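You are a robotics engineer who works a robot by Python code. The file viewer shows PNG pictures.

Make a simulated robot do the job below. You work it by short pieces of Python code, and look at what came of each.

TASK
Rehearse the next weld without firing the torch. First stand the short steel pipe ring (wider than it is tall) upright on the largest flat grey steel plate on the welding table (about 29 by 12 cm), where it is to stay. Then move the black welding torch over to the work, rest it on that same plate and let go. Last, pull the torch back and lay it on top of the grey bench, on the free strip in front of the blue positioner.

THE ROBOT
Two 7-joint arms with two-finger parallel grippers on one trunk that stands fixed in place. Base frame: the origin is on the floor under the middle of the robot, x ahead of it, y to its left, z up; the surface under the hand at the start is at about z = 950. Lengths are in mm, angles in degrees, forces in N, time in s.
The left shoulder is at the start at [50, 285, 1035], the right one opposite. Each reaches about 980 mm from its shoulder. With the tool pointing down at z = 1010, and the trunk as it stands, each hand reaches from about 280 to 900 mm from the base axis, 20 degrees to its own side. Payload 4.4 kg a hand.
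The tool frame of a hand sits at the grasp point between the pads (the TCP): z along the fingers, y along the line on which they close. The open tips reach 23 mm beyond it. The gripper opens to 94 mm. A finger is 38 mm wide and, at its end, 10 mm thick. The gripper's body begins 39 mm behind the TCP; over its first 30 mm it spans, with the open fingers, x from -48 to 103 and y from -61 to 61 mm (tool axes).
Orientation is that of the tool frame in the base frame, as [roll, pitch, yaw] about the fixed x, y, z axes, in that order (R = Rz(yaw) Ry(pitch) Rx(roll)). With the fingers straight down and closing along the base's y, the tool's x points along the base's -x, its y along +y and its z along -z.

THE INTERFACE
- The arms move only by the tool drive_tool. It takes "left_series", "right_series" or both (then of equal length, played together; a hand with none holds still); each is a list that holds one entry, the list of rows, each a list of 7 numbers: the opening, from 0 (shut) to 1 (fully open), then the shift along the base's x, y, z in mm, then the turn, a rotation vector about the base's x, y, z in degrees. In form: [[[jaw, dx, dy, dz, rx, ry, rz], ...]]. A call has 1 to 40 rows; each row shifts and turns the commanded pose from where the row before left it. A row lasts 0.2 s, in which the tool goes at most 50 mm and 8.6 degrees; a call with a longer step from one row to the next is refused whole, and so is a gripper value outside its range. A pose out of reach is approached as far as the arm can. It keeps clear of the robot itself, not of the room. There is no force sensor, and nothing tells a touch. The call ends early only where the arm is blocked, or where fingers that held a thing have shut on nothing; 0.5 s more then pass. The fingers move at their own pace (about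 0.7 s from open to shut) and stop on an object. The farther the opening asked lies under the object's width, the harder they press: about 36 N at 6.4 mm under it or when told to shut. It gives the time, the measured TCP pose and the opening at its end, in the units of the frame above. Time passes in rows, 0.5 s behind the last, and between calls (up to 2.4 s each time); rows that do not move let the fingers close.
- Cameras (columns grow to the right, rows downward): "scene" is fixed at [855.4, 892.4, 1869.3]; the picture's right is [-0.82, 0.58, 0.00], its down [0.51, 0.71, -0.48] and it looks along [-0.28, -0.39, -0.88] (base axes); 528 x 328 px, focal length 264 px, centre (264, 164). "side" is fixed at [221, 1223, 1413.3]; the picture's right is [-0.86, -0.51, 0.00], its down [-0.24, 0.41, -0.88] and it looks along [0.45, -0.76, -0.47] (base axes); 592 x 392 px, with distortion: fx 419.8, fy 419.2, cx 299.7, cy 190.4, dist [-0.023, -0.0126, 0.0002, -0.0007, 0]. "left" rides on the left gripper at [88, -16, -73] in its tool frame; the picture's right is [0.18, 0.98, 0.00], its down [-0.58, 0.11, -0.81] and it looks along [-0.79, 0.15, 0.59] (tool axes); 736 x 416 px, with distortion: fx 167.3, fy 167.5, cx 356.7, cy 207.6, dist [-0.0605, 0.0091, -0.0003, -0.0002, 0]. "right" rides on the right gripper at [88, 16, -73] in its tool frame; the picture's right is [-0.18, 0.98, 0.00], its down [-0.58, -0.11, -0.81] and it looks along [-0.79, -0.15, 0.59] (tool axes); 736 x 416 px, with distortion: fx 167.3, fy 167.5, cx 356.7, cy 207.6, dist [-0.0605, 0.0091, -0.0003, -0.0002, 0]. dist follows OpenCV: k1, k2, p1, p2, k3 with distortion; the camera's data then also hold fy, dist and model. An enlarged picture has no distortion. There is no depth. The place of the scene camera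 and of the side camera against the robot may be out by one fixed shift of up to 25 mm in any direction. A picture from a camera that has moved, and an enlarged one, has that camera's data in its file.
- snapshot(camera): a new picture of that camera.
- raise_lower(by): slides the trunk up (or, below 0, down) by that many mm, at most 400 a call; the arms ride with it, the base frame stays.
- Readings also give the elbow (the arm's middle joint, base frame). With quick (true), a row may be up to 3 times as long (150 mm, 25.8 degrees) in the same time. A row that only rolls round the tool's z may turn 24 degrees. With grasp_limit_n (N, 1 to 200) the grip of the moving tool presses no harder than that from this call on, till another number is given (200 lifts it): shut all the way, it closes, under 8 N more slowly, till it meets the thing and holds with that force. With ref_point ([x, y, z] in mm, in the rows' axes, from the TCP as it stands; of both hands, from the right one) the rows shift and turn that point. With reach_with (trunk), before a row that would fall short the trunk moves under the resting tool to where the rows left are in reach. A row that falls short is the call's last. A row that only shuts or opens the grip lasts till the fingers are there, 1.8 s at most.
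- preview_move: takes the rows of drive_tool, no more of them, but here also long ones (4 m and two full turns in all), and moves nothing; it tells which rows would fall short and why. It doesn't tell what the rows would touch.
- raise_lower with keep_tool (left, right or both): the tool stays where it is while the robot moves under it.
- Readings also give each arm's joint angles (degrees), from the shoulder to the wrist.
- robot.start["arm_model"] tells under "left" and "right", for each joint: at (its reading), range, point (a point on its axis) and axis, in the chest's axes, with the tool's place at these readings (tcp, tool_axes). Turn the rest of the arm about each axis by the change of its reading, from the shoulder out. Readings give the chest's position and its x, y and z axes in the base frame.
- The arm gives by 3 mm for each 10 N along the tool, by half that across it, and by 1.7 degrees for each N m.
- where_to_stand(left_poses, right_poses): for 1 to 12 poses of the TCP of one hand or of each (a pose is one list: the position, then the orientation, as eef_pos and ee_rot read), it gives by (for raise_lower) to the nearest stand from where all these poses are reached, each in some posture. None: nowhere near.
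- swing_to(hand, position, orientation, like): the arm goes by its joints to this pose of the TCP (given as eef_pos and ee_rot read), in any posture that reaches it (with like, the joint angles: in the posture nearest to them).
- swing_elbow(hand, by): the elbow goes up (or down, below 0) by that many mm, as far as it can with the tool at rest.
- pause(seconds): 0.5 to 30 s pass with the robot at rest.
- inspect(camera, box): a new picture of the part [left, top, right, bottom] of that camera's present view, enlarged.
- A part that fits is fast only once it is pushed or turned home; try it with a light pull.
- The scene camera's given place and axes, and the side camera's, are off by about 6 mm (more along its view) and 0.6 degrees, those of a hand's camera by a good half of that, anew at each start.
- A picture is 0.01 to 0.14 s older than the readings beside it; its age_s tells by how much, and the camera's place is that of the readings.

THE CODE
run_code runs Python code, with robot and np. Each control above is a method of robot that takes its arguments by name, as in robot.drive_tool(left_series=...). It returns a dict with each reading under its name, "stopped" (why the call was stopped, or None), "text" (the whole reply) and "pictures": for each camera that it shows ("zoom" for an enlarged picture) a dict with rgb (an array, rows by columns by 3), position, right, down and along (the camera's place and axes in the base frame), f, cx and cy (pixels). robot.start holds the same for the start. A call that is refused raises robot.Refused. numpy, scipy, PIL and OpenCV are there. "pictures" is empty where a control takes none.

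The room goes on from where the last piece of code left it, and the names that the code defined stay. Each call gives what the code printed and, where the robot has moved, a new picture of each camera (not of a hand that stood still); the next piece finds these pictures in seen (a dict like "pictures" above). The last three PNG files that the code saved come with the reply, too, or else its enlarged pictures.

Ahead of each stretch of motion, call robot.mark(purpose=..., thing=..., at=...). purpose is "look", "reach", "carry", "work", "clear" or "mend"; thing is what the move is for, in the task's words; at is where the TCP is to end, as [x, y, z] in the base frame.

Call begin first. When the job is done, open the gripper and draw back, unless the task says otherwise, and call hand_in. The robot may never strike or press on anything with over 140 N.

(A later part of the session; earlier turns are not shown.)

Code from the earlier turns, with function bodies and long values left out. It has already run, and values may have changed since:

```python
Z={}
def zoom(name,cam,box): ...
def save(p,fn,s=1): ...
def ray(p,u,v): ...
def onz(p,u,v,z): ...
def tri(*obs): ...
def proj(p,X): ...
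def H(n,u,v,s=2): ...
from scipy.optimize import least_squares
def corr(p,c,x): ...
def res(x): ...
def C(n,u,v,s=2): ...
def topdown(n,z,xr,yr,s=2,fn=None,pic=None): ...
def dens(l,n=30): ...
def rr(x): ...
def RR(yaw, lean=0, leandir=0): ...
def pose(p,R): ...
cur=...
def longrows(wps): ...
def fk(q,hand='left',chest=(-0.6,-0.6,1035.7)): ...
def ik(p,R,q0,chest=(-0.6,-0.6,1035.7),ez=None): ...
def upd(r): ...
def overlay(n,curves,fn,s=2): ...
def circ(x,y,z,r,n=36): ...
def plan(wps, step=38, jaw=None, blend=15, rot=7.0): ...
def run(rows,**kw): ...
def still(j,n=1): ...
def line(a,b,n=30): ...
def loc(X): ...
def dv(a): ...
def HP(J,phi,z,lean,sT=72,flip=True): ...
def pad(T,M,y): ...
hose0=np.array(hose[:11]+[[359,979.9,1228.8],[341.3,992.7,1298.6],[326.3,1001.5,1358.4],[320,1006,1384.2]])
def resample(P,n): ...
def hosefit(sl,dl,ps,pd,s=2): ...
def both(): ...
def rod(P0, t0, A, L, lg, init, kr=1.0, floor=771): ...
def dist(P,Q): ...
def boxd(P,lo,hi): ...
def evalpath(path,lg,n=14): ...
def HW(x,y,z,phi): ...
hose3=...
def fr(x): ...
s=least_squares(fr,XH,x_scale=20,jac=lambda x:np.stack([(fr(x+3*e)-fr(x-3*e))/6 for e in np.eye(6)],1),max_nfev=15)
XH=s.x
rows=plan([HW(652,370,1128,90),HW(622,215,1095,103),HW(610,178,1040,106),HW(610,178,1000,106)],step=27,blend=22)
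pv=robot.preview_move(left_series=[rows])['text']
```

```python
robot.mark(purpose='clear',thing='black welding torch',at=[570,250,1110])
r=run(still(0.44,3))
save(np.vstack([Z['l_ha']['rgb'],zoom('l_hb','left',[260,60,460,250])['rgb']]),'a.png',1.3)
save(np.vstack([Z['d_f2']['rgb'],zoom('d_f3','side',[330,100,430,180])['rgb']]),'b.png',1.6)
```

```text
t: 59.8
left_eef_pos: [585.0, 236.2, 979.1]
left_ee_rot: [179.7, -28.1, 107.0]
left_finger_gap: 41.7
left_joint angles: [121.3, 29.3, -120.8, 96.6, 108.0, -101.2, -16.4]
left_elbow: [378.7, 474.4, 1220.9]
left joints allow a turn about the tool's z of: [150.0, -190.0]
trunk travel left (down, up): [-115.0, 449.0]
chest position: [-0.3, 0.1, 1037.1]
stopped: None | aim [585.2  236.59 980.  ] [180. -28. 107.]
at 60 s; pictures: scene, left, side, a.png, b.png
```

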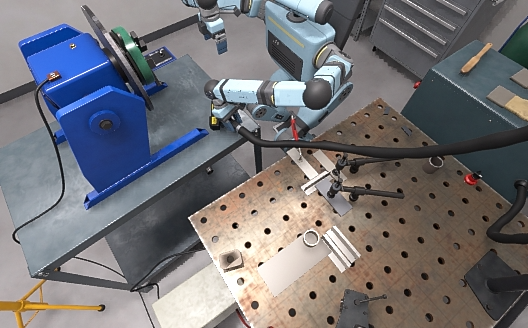

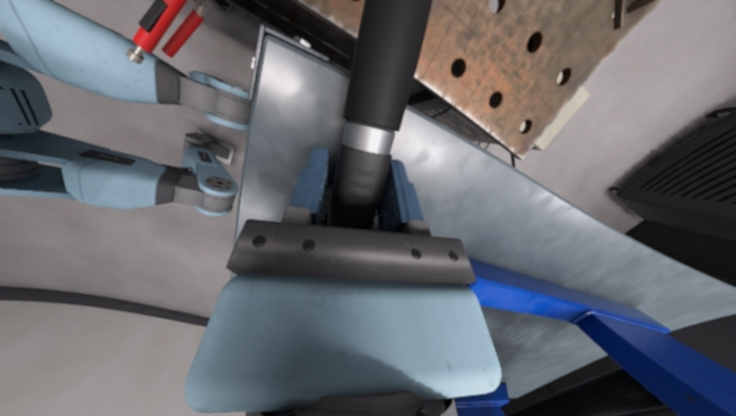

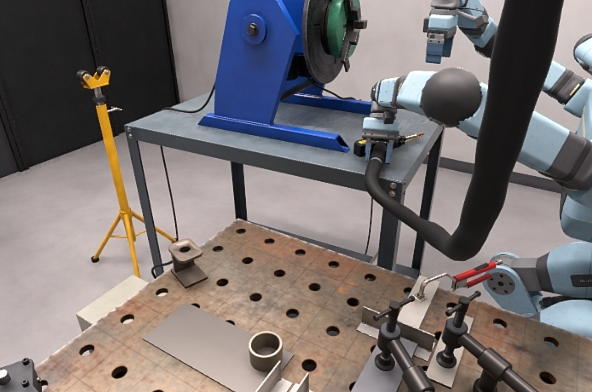

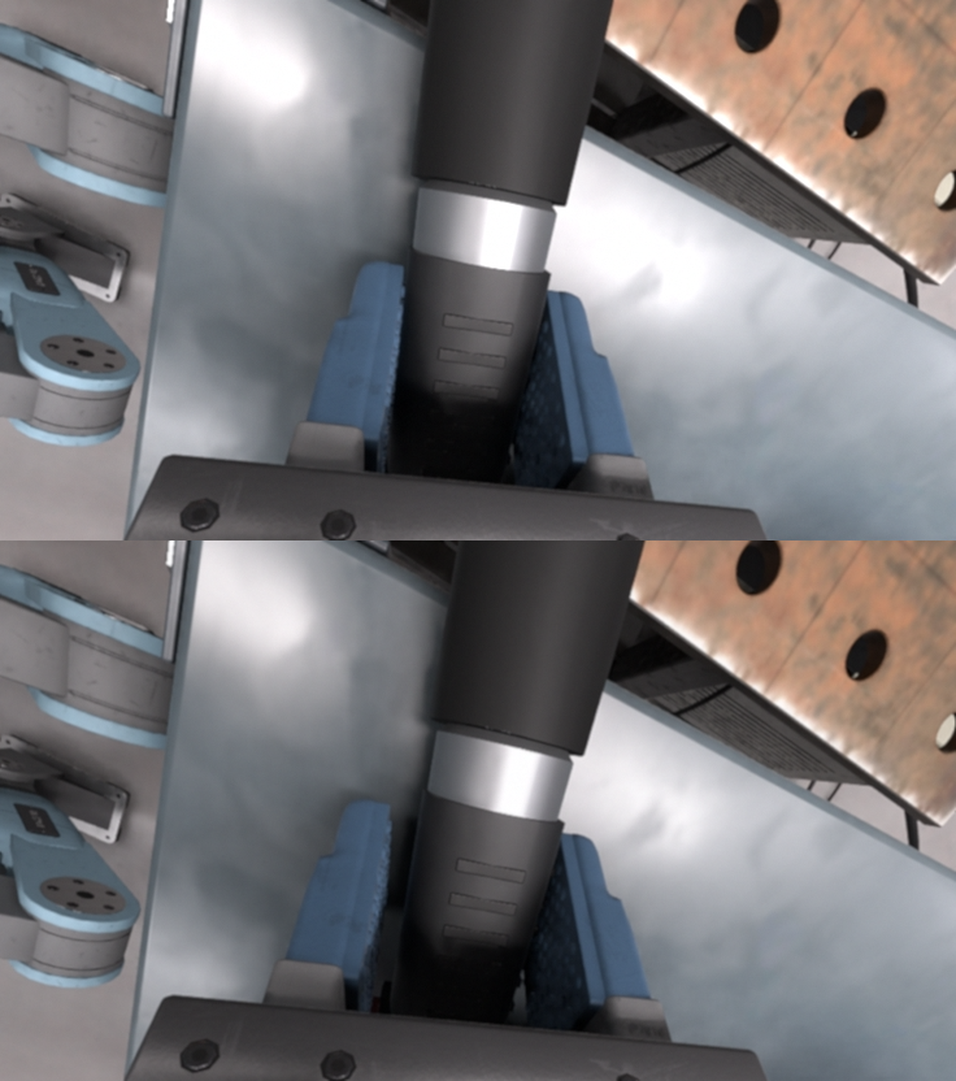

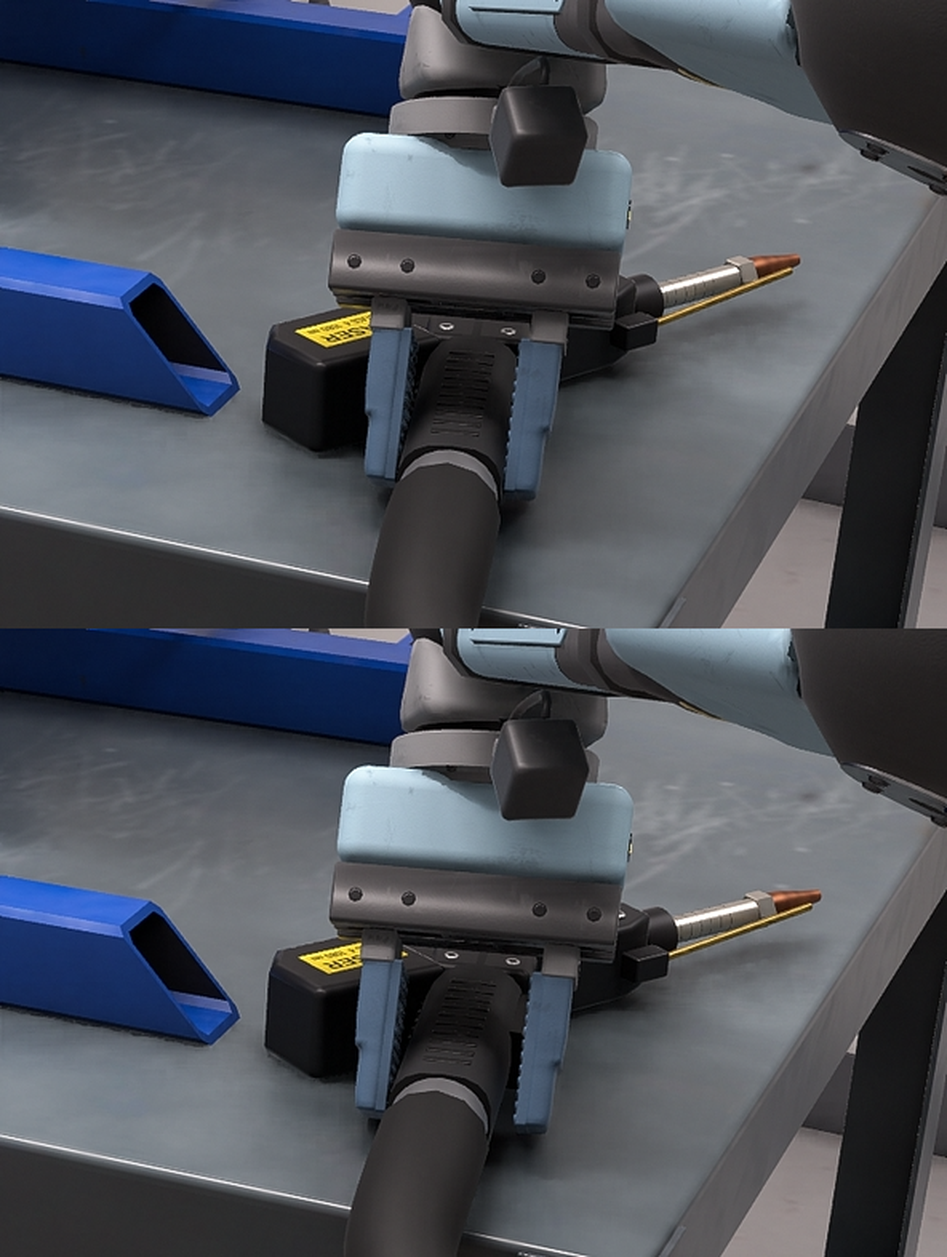

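```python
r=run(still(0.52)+still(0.6)+still(0.72))
save(np.vstack([Z['l_hb']['rgb'],zoom('l_hc','left',[260,60,460,250])['rgb']]),'a.png',1.3)
save(np.vstack([Z['d_f3']['rgb'],zoom('d_f4','side',[330,100,430,180])['rgb']]),'b.png',1.6)
```

```text
t: 60.7
left_eef_pos: [586.7, 236.2, 979.7]
left_ee_rot: [179.7, -28.1, 107.0]
left_finger_gap: 67.8
left_joint angles: [121.2, 29.2, -120.7, 96.5, 108.0, -101.2, -16.5]
left_elbow: [378.7, 474.4, 1220.9]
left joints allow a turn about the tool's z of: [150.0, -190.0]
trunk travel left (down, up): [-115.0, 449.0]
chest position: [-0.3, 0.0, 1037.1]
stopped: None | aim [585.2  236.59 980.  ] [180. -28. 107.]
at 61 s; pictures: scene, left, side, a.png, b.png
```

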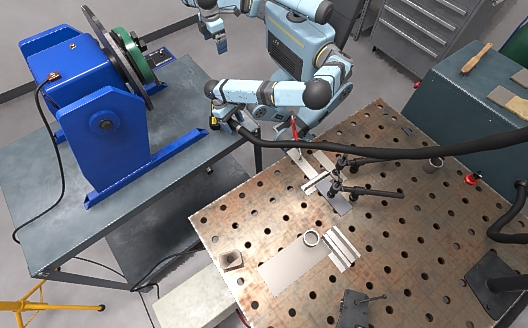

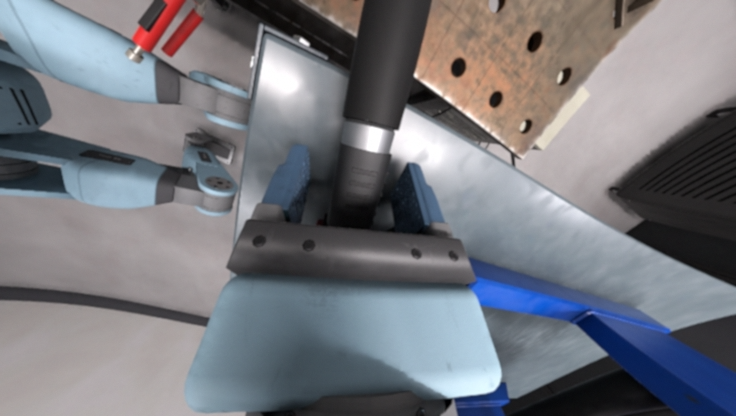

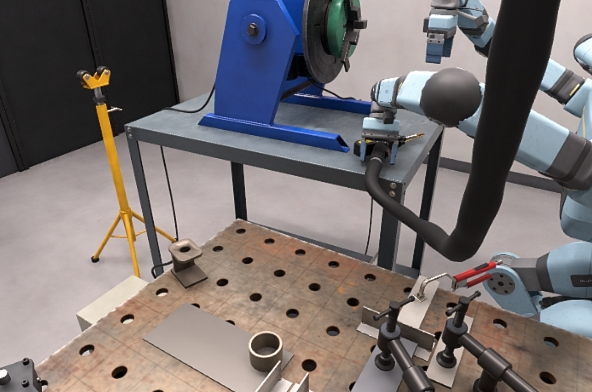

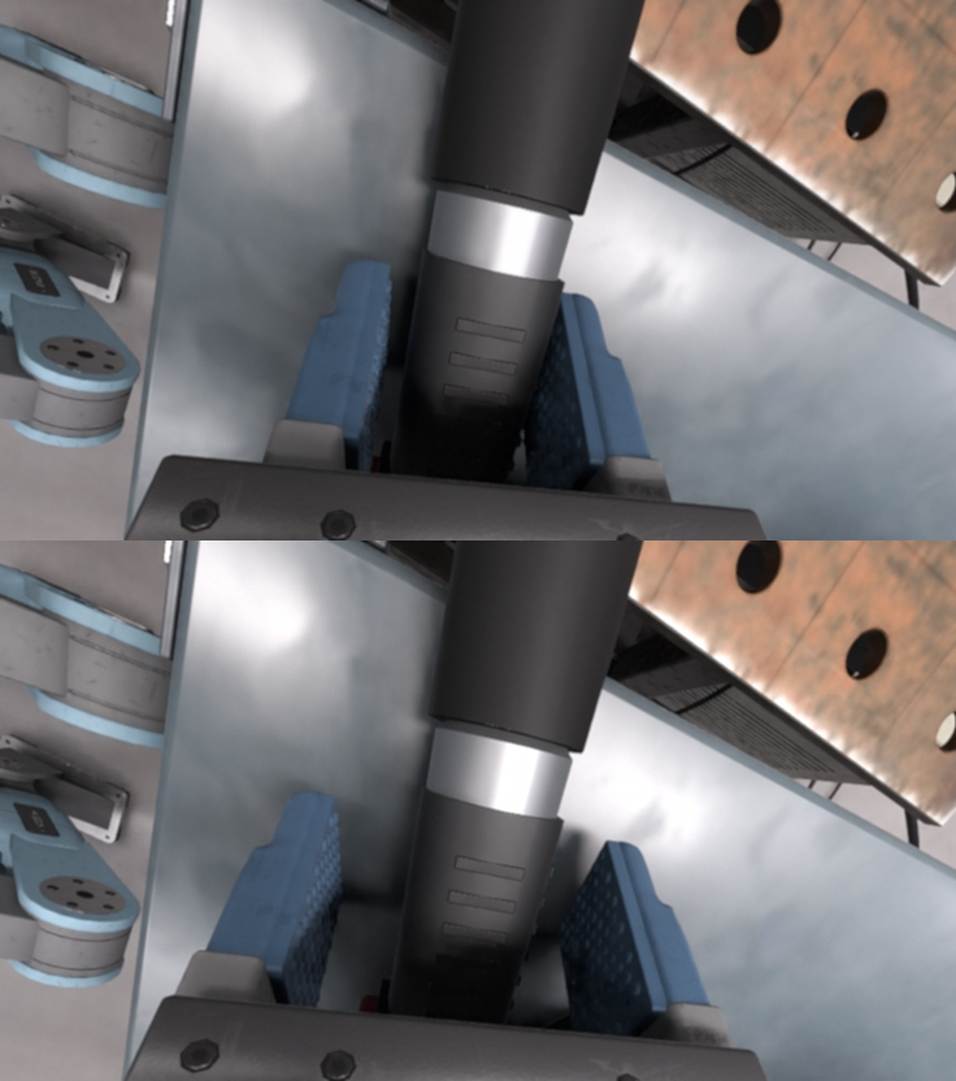

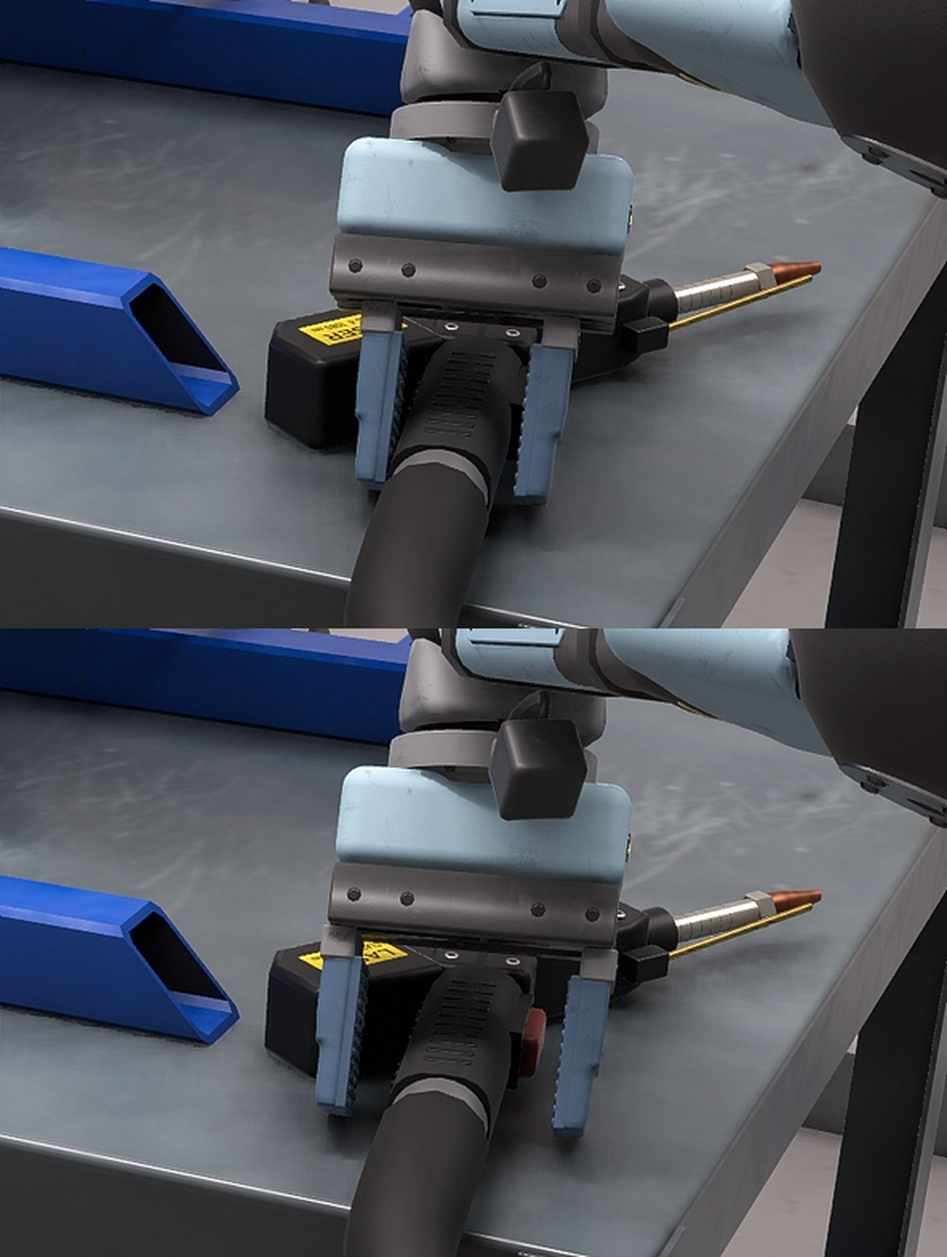

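```python
rows=plan([(cur['p']+[0,0,55],cur['R']),([570,255,1140],RR(107-180,10,107))],step=30,blend=10,jaw=lambda q:0.72 if q[2]<1050 else 1.0)
pv=robot.preview_move(left_series=[rows])['text'];print(pv)
if pv.startswith('every'):
    r=run(rows)
    save(np.vstack([Z['d_f4']['rgb'],zoom('d_f5','side',[330,100,430,180])['rgb']]),'a.png',1.6)
    zoom('l_f','left',[150,20,560,260]);topdown('l_f',968,(450,780),(-50,400),2.4,'b.png')
    a=Z['s_right']['rgb'];b=zoom('s_right2','scene',[380,100,528,328])['rgb'];save(np.vstack([a,b]),'c.png',2)
```

```text
every row is in reach
t: 63.0
left_eef_pos: [569.7, 254.0, 1138.4]
left_ee_rot: [180.0, -10.2, 107.0]
left_finger_gap: 93.8
left_joint angles: [131.7, 37.3, -111.6, 93.3, 118.4, -103.3, -22.8]
left_elbow: [309.9, 526.5, 1261.1]
left joints allow a turn about the tool's z of: [150.0, -210.0]
trunk travel left (down, up): [-115.0, 449.0]
chest position: [-0.2, 0.1, 1036.8]
stopped: None | aim [ 570.  255. 1140.] [180. -10. 107.]
at 63 s; pictures: scene, left, side, a.png, b.png, c.png
```

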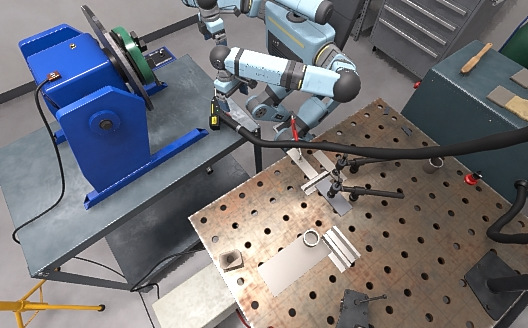

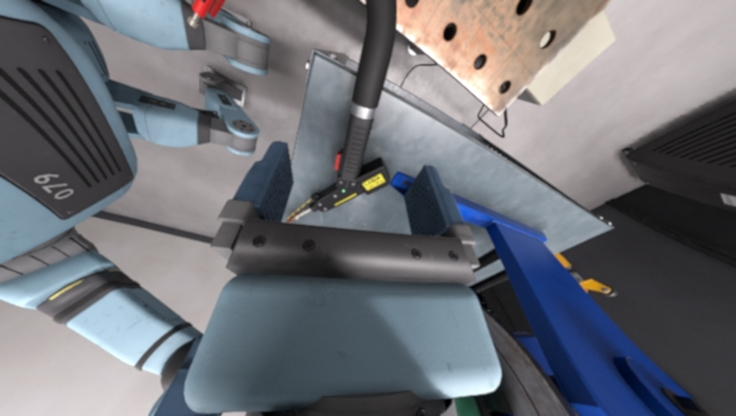

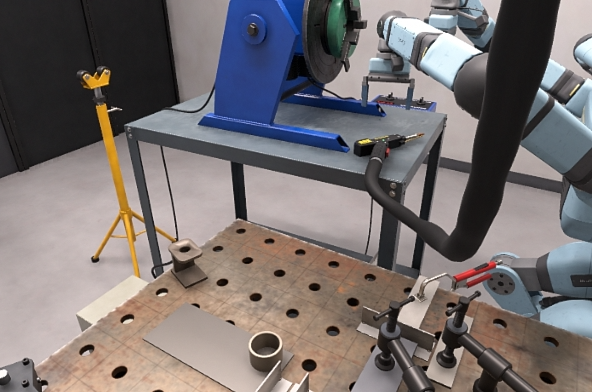

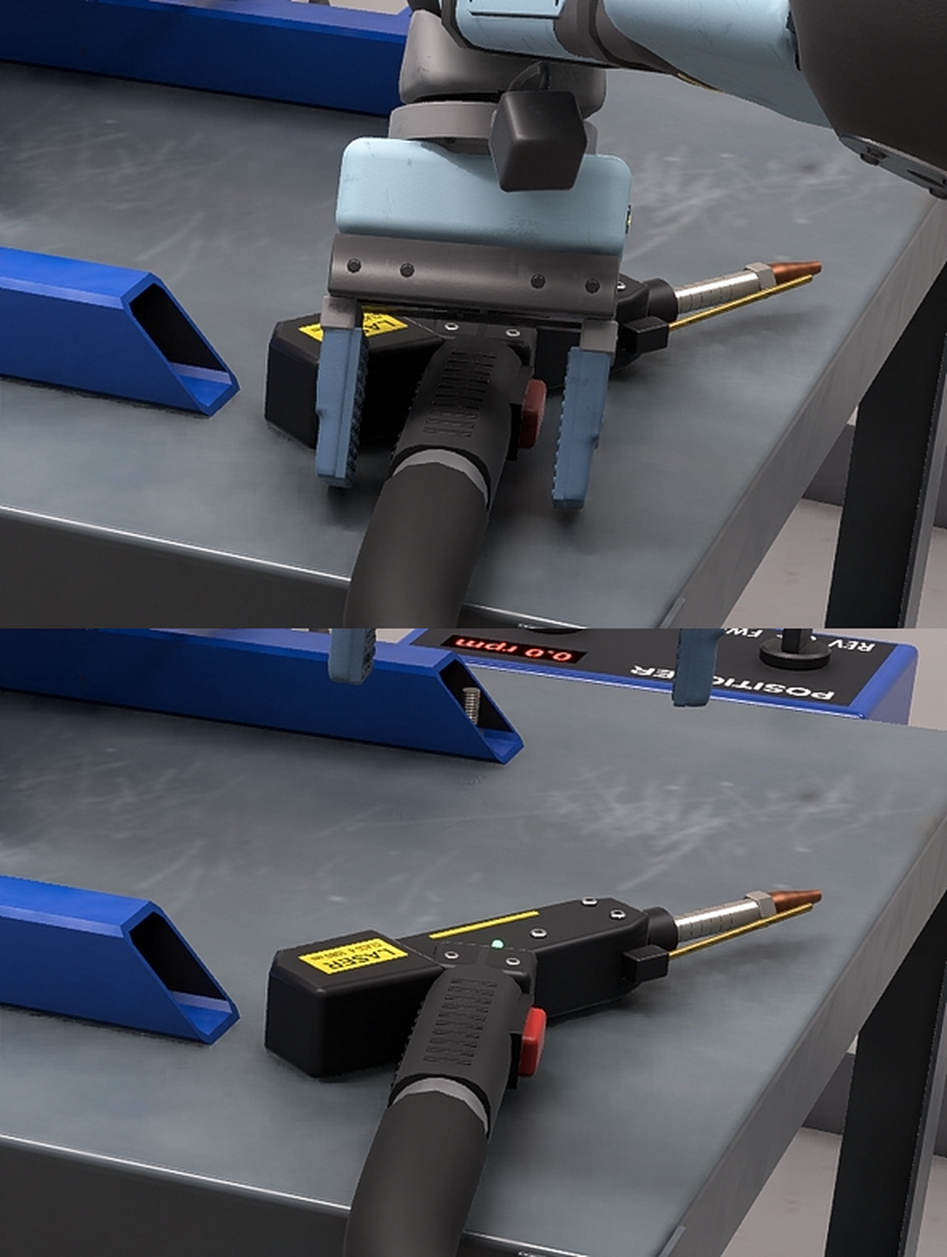

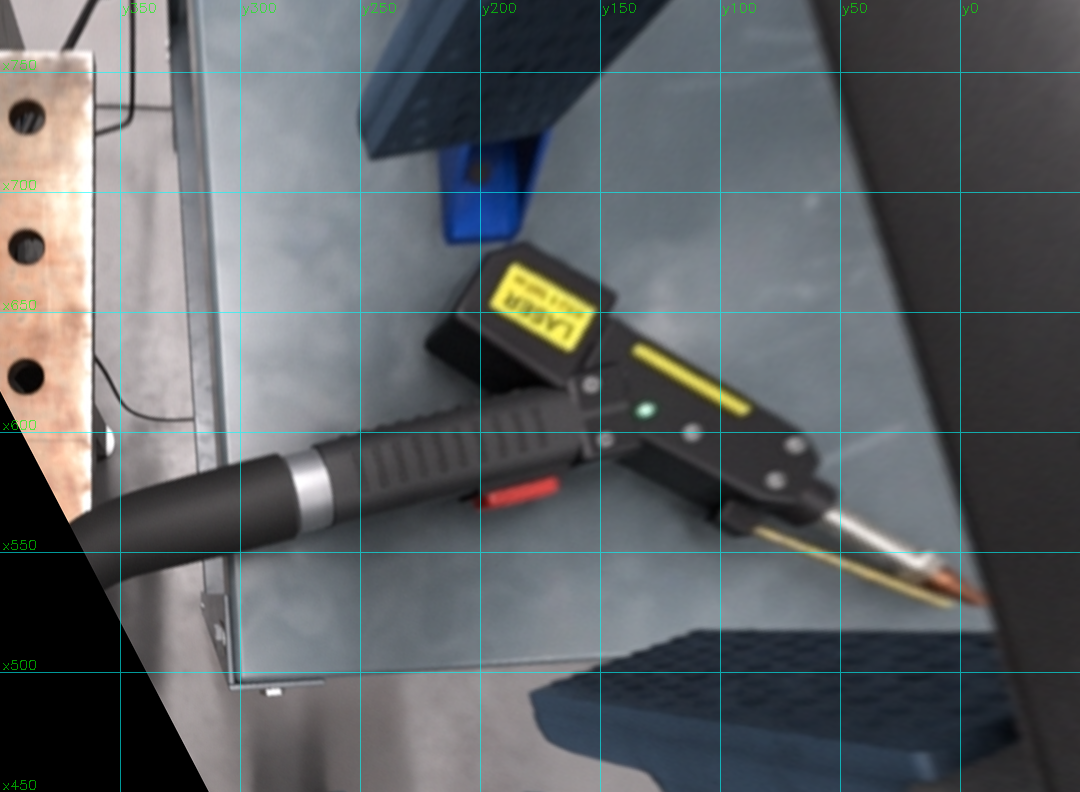

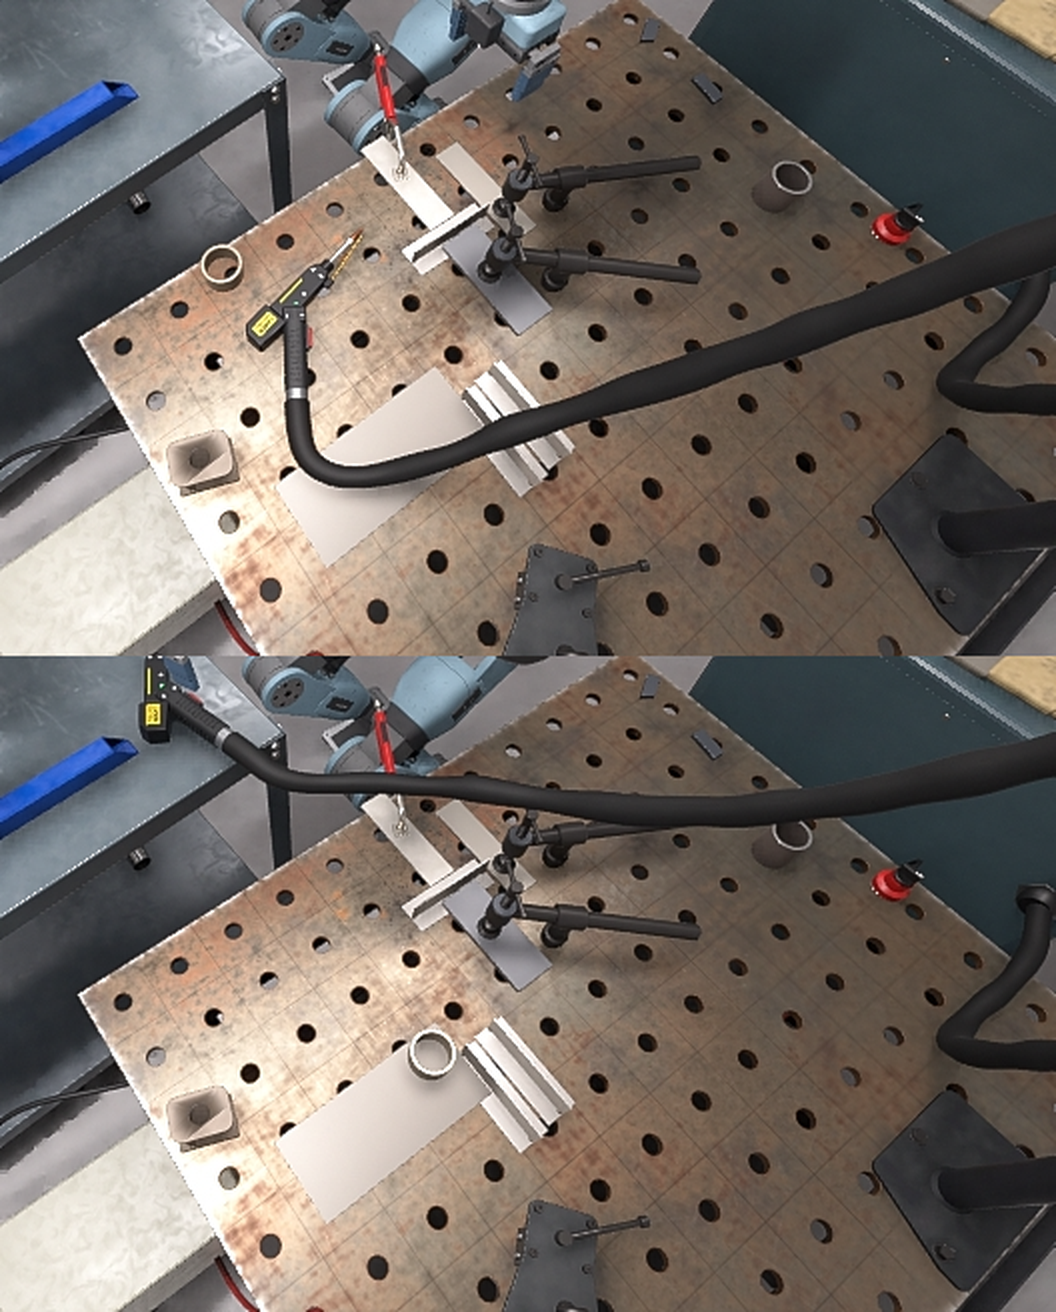

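Request:
hand_in()

```text
Handed in.
```

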